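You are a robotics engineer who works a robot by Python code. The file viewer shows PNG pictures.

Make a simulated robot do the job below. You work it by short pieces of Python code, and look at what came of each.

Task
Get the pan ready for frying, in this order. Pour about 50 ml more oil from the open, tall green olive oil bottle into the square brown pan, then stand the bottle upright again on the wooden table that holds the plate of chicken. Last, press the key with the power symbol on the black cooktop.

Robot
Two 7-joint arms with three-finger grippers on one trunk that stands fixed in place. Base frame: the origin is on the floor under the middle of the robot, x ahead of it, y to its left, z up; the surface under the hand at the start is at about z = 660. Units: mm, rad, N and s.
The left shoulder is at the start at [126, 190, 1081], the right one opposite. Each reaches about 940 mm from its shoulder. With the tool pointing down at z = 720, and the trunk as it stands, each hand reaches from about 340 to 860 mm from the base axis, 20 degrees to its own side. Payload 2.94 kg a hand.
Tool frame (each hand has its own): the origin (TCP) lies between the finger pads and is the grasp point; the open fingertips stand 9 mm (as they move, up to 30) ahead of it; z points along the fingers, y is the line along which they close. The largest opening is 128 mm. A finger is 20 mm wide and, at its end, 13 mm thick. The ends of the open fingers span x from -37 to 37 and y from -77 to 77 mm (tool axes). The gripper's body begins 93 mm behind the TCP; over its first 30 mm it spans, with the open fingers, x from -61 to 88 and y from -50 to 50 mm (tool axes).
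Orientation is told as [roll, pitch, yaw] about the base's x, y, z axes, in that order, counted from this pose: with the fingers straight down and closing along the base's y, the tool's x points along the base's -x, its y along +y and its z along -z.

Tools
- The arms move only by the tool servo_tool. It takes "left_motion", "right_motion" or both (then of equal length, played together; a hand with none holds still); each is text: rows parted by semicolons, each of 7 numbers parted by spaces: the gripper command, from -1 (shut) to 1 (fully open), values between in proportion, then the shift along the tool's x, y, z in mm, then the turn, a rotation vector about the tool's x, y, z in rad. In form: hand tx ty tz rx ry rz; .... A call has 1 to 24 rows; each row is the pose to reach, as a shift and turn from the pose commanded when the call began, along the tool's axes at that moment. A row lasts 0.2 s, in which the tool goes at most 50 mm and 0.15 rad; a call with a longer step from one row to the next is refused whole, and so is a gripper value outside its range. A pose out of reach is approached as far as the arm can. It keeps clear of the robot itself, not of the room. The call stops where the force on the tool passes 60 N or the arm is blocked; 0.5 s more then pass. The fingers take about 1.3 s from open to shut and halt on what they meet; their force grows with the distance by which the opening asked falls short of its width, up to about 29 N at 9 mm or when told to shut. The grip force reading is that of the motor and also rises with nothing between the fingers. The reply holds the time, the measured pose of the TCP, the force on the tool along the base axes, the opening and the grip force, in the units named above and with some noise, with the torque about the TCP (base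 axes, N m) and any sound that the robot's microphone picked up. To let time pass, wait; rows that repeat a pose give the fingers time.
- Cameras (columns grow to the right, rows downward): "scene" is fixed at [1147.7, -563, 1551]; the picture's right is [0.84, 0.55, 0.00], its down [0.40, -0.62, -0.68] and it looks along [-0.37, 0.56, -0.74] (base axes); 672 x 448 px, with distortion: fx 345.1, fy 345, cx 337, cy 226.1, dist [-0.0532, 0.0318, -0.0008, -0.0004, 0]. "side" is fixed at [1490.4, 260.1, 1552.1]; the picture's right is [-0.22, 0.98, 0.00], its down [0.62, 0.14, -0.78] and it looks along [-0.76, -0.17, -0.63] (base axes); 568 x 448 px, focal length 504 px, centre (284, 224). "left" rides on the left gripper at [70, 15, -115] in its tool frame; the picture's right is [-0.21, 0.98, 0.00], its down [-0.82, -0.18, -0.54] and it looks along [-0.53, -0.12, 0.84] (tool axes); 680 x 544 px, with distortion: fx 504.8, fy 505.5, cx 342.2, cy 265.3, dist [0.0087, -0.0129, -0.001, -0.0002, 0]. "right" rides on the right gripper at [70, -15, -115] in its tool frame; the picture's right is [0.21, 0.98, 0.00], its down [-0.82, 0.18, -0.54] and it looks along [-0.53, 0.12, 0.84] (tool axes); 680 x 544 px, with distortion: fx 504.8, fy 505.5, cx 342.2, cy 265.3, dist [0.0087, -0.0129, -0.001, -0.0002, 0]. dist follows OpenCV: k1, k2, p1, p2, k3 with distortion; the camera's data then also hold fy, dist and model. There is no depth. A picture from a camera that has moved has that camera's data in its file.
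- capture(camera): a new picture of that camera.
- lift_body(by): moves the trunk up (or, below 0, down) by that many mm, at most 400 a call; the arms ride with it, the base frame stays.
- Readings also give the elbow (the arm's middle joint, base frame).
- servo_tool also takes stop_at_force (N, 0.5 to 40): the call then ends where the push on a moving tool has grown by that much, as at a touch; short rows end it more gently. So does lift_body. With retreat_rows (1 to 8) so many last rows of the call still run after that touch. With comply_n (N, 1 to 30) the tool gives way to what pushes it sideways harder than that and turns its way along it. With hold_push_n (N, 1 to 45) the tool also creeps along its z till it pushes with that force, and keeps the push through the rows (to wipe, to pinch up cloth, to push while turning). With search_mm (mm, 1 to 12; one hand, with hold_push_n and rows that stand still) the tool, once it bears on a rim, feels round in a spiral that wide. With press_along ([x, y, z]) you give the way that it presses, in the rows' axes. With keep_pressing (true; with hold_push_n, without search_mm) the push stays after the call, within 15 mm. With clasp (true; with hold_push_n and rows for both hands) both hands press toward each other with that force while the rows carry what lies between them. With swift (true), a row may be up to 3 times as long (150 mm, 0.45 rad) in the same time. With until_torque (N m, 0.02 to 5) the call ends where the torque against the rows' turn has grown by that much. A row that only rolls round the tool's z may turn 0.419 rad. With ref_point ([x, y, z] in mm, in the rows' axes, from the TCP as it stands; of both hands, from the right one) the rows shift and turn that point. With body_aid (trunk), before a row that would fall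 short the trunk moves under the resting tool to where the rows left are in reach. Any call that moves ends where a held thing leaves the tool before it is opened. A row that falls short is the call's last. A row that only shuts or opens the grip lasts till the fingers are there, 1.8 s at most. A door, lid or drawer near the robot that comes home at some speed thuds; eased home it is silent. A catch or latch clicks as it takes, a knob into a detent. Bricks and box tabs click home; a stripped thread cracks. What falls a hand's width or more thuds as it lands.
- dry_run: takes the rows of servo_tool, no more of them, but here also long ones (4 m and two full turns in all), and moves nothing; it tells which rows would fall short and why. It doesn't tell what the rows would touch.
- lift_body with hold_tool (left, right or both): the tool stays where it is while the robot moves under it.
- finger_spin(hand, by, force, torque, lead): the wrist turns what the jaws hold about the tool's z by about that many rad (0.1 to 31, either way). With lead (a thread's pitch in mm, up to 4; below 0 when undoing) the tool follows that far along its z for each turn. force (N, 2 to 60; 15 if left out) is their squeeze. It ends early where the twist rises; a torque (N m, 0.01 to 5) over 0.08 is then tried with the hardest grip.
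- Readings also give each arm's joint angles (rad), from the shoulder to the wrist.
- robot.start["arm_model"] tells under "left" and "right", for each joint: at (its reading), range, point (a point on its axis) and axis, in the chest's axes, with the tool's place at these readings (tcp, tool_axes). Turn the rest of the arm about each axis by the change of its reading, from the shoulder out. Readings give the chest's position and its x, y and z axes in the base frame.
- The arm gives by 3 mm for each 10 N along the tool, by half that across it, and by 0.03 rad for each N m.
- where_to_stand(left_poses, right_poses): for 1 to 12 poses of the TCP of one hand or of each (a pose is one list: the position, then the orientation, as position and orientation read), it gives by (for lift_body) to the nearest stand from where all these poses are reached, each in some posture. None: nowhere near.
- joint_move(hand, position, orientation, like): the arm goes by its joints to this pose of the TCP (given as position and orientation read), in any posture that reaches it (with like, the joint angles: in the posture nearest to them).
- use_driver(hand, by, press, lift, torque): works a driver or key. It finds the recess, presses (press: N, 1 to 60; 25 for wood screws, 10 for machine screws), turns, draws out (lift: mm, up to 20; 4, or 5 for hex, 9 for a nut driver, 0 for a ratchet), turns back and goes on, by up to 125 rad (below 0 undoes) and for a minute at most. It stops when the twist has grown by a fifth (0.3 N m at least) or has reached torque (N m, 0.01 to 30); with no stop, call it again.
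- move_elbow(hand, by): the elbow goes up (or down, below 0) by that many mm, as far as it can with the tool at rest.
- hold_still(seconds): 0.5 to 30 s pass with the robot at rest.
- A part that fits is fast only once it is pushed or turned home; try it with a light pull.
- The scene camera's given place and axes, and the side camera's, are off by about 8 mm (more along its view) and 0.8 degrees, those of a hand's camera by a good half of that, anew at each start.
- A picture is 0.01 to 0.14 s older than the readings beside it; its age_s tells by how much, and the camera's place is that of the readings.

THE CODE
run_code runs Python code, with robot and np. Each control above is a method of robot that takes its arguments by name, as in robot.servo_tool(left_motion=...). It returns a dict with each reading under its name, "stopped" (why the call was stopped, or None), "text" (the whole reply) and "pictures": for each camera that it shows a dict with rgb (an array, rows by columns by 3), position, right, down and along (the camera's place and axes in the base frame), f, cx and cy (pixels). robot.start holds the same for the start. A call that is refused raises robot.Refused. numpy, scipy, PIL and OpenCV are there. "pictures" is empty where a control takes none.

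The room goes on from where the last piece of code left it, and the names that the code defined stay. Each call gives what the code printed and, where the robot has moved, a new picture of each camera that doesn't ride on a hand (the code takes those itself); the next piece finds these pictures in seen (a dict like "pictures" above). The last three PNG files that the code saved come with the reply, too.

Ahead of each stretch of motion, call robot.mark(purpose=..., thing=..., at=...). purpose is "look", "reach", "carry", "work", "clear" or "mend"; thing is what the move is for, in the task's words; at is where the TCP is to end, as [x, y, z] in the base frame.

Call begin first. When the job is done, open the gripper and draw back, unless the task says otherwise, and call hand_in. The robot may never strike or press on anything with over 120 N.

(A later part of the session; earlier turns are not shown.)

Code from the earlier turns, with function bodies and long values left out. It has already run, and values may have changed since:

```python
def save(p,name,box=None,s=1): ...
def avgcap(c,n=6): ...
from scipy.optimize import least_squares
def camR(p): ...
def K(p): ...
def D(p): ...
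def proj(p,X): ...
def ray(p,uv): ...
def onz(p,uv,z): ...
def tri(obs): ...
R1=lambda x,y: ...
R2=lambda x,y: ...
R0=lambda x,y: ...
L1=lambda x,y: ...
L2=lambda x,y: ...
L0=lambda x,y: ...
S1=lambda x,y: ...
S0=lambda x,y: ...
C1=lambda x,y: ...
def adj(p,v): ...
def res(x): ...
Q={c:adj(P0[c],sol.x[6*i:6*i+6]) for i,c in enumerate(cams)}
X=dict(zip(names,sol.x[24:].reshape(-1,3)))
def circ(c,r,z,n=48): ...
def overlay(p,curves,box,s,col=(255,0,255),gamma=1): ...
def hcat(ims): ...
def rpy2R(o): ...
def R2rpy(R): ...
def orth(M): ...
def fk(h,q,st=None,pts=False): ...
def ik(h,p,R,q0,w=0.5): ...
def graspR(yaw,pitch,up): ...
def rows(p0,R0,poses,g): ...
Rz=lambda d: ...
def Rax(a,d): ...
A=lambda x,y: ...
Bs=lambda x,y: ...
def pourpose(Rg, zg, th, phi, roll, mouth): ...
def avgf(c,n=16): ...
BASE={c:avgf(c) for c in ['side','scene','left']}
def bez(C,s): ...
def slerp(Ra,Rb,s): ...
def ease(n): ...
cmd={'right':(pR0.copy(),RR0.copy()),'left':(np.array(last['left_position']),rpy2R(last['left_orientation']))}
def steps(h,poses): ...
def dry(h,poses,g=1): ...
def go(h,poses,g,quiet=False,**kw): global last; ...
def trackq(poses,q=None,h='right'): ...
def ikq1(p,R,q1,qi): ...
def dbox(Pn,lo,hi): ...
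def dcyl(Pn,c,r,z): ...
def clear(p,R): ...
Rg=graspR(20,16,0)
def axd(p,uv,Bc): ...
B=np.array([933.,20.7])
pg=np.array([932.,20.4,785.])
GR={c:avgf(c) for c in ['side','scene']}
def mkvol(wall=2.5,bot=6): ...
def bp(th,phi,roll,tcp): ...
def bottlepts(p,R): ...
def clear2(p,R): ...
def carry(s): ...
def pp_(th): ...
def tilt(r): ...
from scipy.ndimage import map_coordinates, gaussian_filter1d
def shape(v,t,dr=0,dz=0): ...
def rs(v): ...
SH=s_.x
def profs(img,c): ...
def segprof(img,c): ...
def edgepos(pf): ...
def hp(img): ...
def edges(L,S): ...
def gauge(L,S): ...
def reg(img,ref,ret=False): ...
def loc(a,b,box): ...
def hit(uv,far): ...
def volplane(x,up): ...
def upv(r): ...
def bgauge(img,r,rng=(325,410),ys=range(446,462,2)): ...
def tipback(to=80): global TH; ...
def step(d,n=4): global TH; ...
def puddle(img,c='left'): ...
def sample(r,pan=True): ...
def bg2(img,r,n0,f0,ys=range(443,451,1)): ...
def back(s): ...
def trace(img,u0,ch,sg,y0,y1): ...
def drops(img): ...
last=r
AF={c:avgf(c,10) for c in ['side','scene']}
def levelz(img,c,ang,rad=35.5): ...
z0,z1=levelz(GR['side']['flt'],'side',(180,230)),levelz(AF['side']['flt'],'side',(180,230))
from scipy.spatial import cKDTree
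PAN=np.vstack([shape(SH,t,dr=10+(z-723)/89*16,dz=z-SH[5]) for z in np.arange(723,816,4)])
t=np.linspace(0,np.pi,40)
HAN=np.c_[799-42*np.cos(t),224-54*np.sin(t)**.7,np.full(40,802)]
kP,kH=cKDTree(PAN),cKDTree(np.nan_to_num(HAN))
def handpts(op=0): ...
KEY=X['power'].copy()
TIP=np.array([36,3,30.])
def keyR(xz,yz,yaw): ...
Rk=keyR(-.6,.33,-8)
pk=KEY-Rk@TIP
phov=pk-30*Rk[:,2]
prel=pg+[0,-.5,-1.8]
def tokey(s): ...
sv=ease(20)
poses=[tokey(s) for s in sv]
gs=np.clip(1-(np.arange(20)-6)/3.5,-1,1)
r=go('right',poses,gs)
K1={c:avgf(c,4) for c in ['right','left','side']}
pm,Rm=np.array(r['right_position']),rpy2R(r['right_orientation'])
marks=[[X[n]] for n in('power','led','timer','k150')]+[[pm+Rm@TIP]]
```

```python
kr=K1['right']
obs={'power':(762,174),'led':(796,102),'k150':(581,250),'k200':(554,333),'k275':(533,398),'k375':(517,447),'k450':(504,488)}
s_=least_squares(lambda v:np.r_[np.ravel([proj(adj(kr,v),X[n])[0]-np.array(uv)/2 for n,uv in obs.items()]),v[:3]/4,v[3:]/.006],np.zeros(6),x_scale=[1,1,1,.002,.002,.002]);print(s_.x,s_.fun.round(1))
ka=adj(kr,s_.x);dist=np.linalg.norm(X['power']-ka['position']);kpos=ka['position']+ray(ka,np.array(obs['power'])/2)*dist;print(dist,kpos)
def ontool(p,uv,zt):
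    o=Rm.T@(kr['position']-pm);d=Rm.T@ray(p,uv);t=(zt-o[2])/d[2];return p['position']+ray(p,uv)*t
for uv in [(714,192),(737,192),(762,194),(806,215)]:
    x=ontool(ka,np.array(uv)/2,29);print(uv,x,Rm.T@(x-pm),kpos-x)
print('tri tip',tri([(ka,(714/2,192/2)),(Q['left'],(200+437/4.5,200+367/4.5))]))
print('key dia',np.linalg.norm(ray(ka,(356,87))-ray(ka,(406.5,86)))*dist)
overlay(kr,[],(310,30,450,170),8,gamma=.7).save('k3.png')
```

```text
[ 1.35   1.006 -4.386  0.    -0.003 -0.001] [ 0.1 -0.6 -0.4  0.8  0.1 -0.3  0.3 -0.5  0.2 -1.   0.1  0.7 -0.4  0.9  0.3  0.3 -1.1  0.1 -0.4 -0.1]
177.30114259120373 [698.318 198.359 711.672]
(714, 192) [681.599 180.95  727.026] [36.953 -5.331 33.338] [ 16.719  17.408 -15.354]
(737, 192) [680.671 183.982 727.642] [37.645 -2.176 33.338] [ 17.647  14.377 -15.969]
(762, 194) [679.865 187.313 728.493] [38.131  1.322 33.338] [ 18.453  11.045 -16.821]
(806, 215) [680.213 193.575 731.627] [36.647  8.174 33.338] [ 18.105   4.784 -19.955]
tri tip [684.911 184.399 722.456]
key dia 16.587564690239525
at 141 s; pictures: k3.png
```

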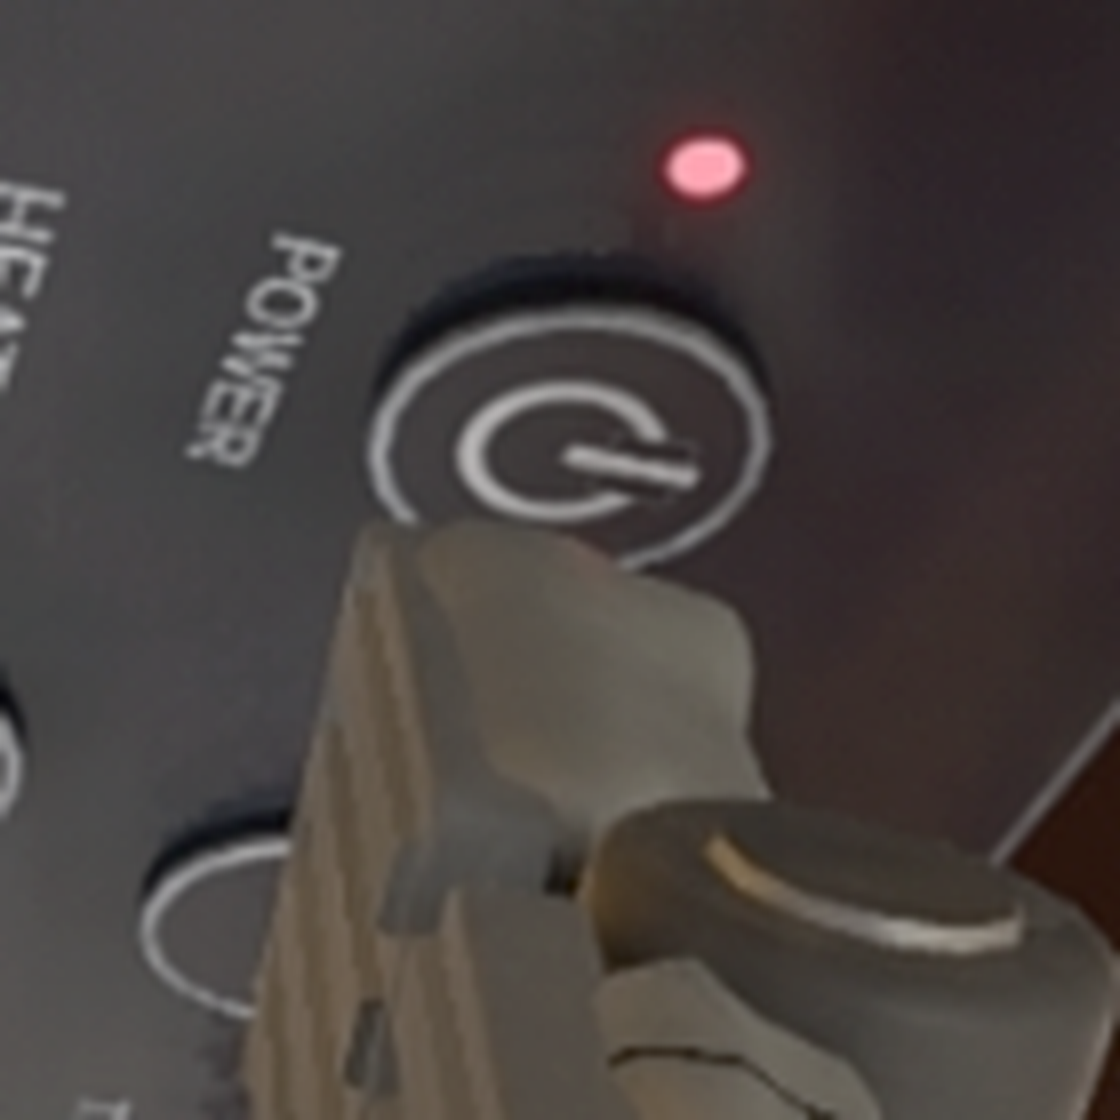

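```python
pc=cmd['right'][0]+[17.4,14.0,-16.0];d=np.array([.22,.3,-.93]);d/=np.linalg.norm(d)
ph=cmd['right'][0].copy()
ps=[bez([ph,pc-15*d,pc-7*d],s) for s in(.2,.45,.75,1)]+[pc+k*d for k in np.arange(-5.5,8.6,1.)]
pe_=ps[-1];ps+=[pe_-7*d,pe_-15*d-3*Rk[:,2],pe_-20*d-10*Rk[:,2]]
poses=[(p,Rk) for p in ps];t=dry('right',poses,-1);print(len(poses),t);assert 'every row' in t
robot.mark(purpose='work',thing='power key on the cooktop',at=pc.tolist())
r=go('right',poses,-1,stop_at_force=5,retreat_rows=3)
K2={c:avgf(c,2) for c in ['right','side']}
hcat([overlay(K2['right'],[],(180,0,520,300),3,gamma=.7),overlay(K2['side'],[],(280,260,380,380),7.5)]).save('k4.png')
```

```text
22 every row is in reach
time_s: 148.3
left_position: [428.9, 300.6, 1103.0]
left_orientation: [0.0, 0.0, -0.001]
left_wrist_force: [0.6, -0.4, -0.1]
left_wrist_torque: [0.0, -0.03, -0.01]
left_grip_width: 128.1
left_gripper_force: 0.0
left_joint angles: [1.974, 1.813, -0.656, 2.065, 2.136, -2.005, 0.937]
left_elbow: [234.6, 520.0, 1182.3]
right_position: [697.1, 174.8, 780.1]
right_orientation: [0.424, -0.646, -0.136]
right_wrist_force: [0.1, -0.8, 0.2]
right_wrist_torque: [0.0, 0.01, 0.01]
right_grip_width: 0.0
right_gripper_force: 0.0
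right_joint angles: [1.56, 0.429, -0.878, 1.597, 0.454, -1.283, 1.267]
right_elbow: [430.8, -208.4, 883.6]
right joints allow a turn about the tool's z of: [2.618, -0.349]
a touch in row 19; it went on from row 20
trunk travel left (down, up): [-283.0, 264.0]
chest position: [77.0, -0.1, 1082.4]
chest axes: [[0.8155, 0.0, -0.5788], [0.0, 1.0, 0.0], [0.5788, 0.0, 0.8155]]
heard: click
stops so far: 1
err [-2.944 -4.054  2.265] [-0.001 -0.002  0.003]
at 149 s; pictures: scene, side, k4.png
```

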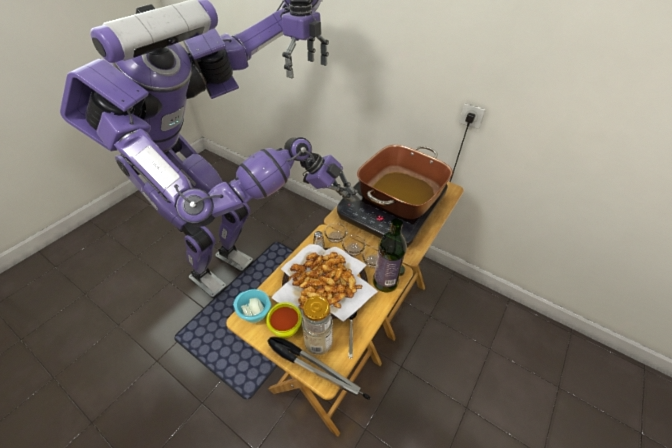

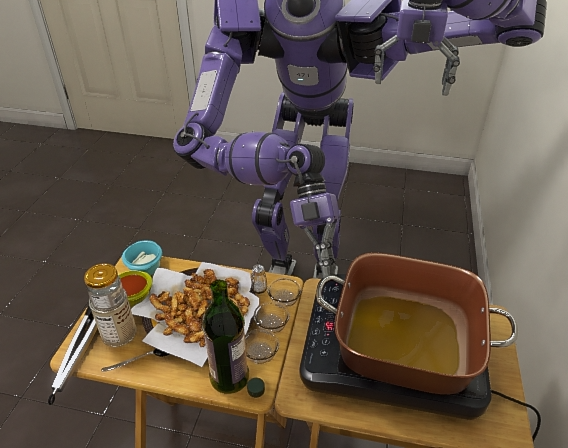

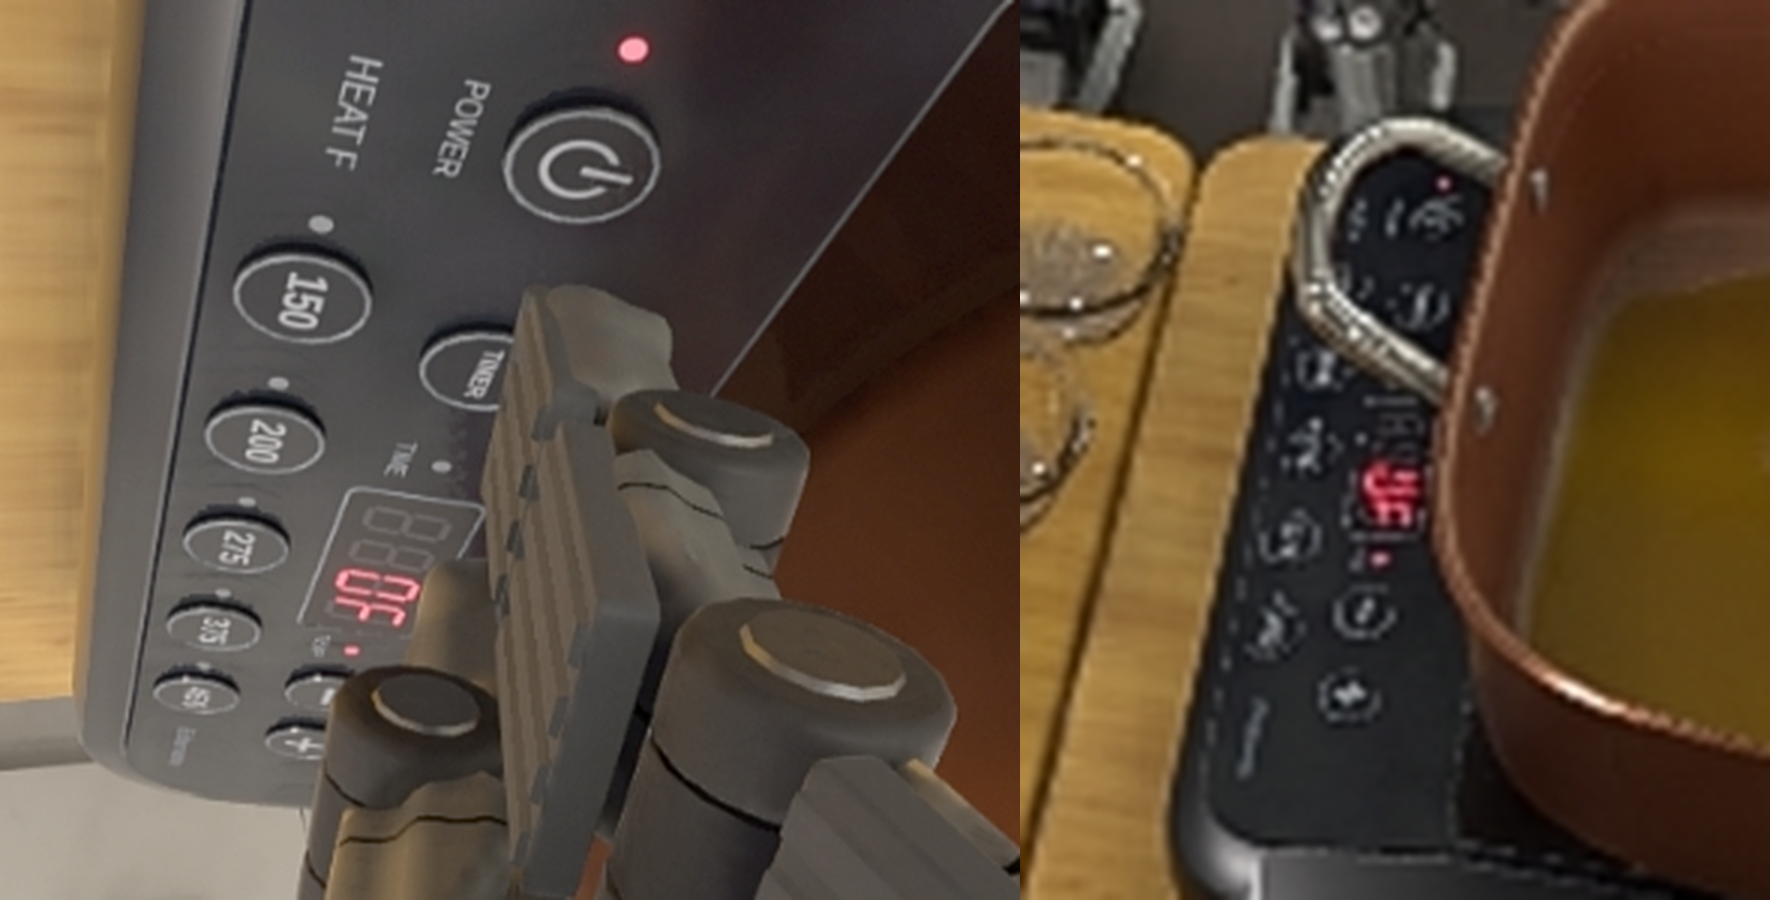

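```python
cmd['right']=(np.array(last['right_position']),Rk.copy());p0_=cmd['right'][0]
pend=np.array([630,30,890.])
poses=[(bez([p0_,p0_-75*Rk[:,2],pend],s),Rk) for s in ease(11)];gs=np.clip(-1+(np.arange(11)-2)/3,-1,1)
for (p,R),g_ in zip(poses,gs):
    Pn=p+handpts(64*(1+g_))@R.T;print(kP.query(Pn)[0].min().round(),(kH.query(Pn)[0].min()-6).round(),end=' | ')
t=dry('right',poses,gs);print(t);assert 'every row' in t
robot.mark(purpose='clear',thing='power key on the cooktop',at=pend.tolist())
r=go('right',poses,gs)
FN={c:avgf(c,5) for c in ['side','scene']}
hcat([overlay(BASE['side'],[],(40,230,540,448),1.9),overlay(FN['side'],[],(40,230,540,448),1.9)]).save('f1.png')
save(FN['side'],'f2.png',(180,230,540,448),4)
z1=levelz(FN['side']['flt'],'side',(180,230));z0=levelz(BASE['side']['flt'],'side',(180,230));print(z0,z1,(z0-z1)*np.pi*35.2**2/1000)
```

```text
35.0 19.0 | 38.0 22.0 | 44.0 31.0 | 46.0 45.0 | 57.0 64.0 | 75.0 85.0 | 96.0 107.0 | 116.0 128.0 | 133.0 145.0 | 148.0 158.0 | 154.0 163.0 | every row is in reach
time_s: 153.3
left_position: [429.0, 300.4, 1103.0]
left_orientation: [0.0, 0.0, -0.001]
left_wrist_force: [-0.6, -0.1, 0.9]
left_wrist_torque: [-0.02, -0.02, 0.04]
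left_grip_width: 128.1
left_gripper_force: 0.0
left_joint angles: [1.976, 1.812, -0.654, 2.065, 2.136, -2.007, 0.937]
left_elbow: [228.9, 521.6, 1181.3]
right_position: [631.1, 31.7, 891.8]
right_orientation: [0.424, -0.647, -0.134]
right_wrist_force: [-0.6, 0.6, 0.2]
right_wrist_torque: [-0.02, -0.04, -0.02]
right_grip_width: 128.1
right_gripper_force: 0.1
right_joint angles: [1.484, 0.791, -0.649, 2.128, 0.712, -1.539, 1.278]
right_elbow: [415.8, -342.4, 912.7]
right joints allow a turn about the tool's z of: [2.793, -0.698]
trunk travel left (down, up): [-283.0, 264.0]
chest position: [77.1, -0.1, 1081.8]
chest axes: [[0.8151, 0.0, -0.5793], [0.0, 1.0, 0.0], [0.5793, 0.0, 0.8151]]
stops so far: 1
err [1.1 1.7 1.8] [-0.001 -0.003  0.005]
758.5 744.0 56.44210494180653
at 153 s; pictures: scene, side, f1.png, f2.png
```

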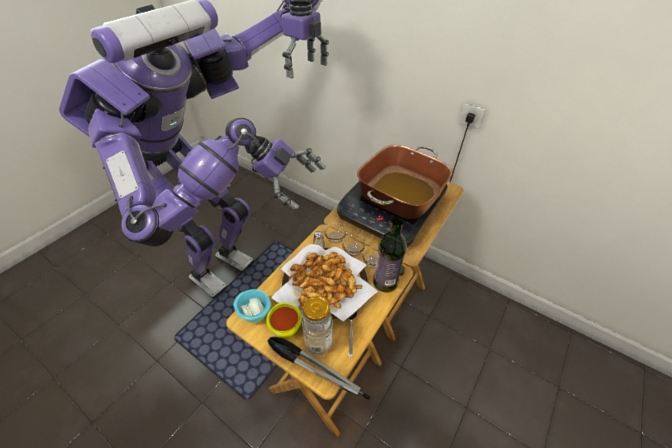

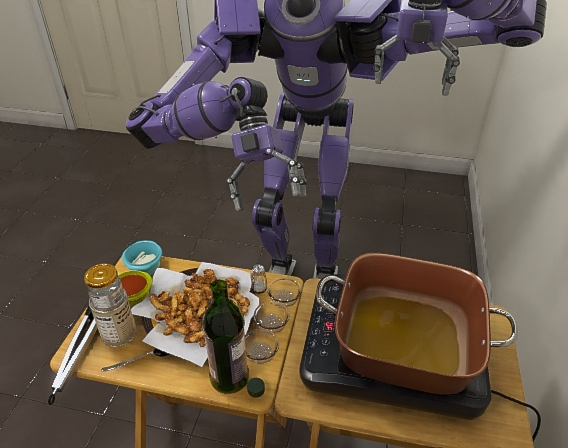

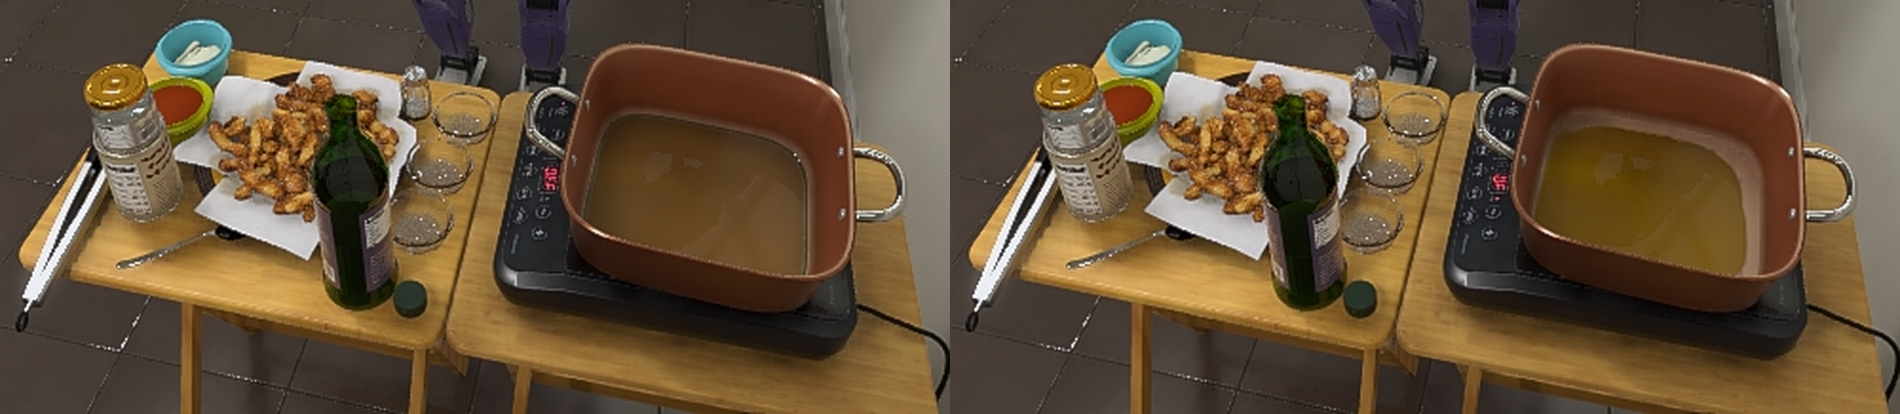

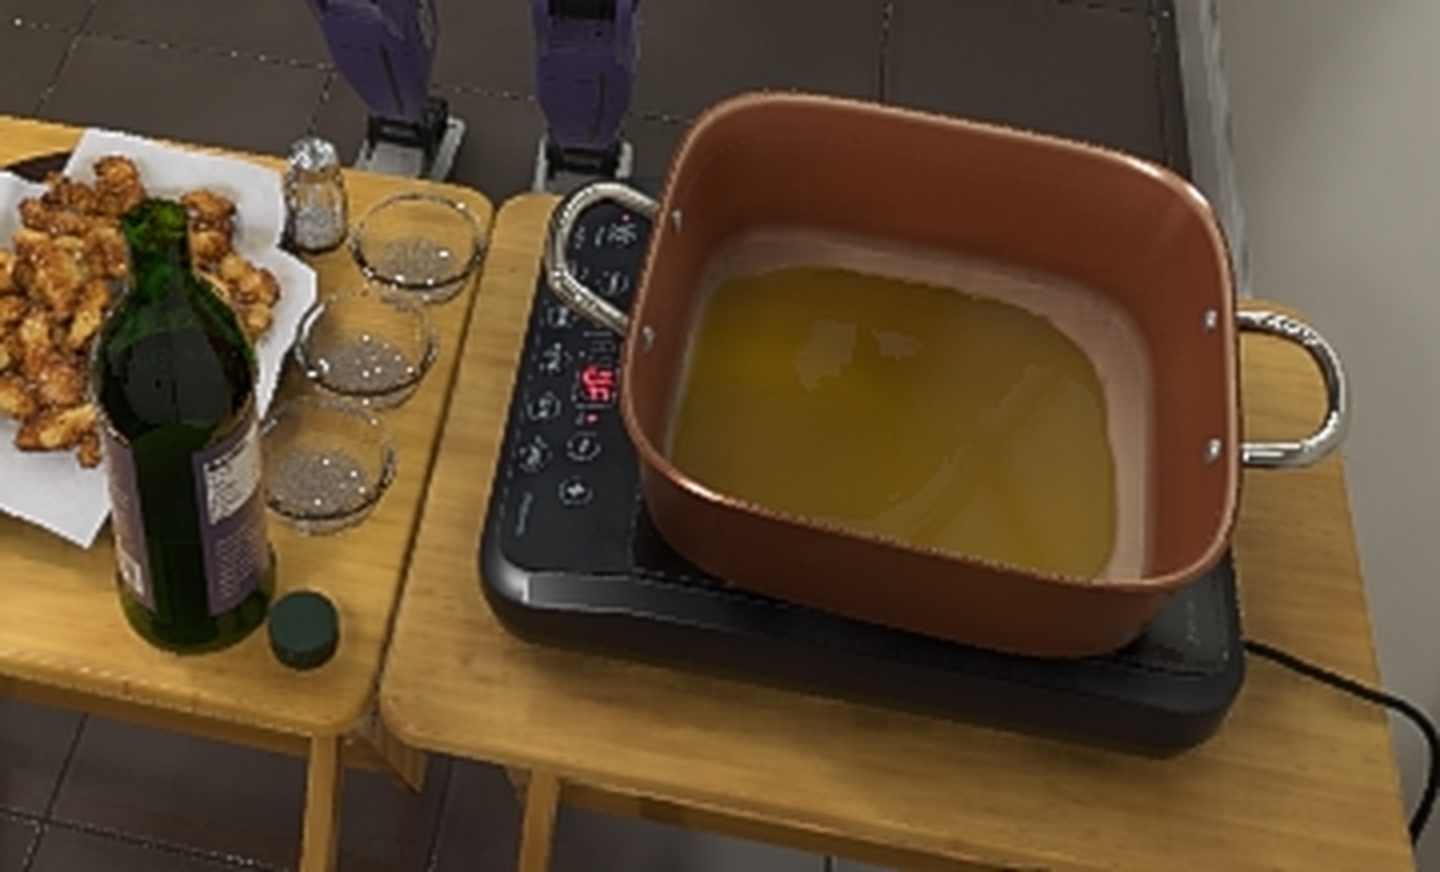

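Request:
hand_in()

```text
Handed in.
```

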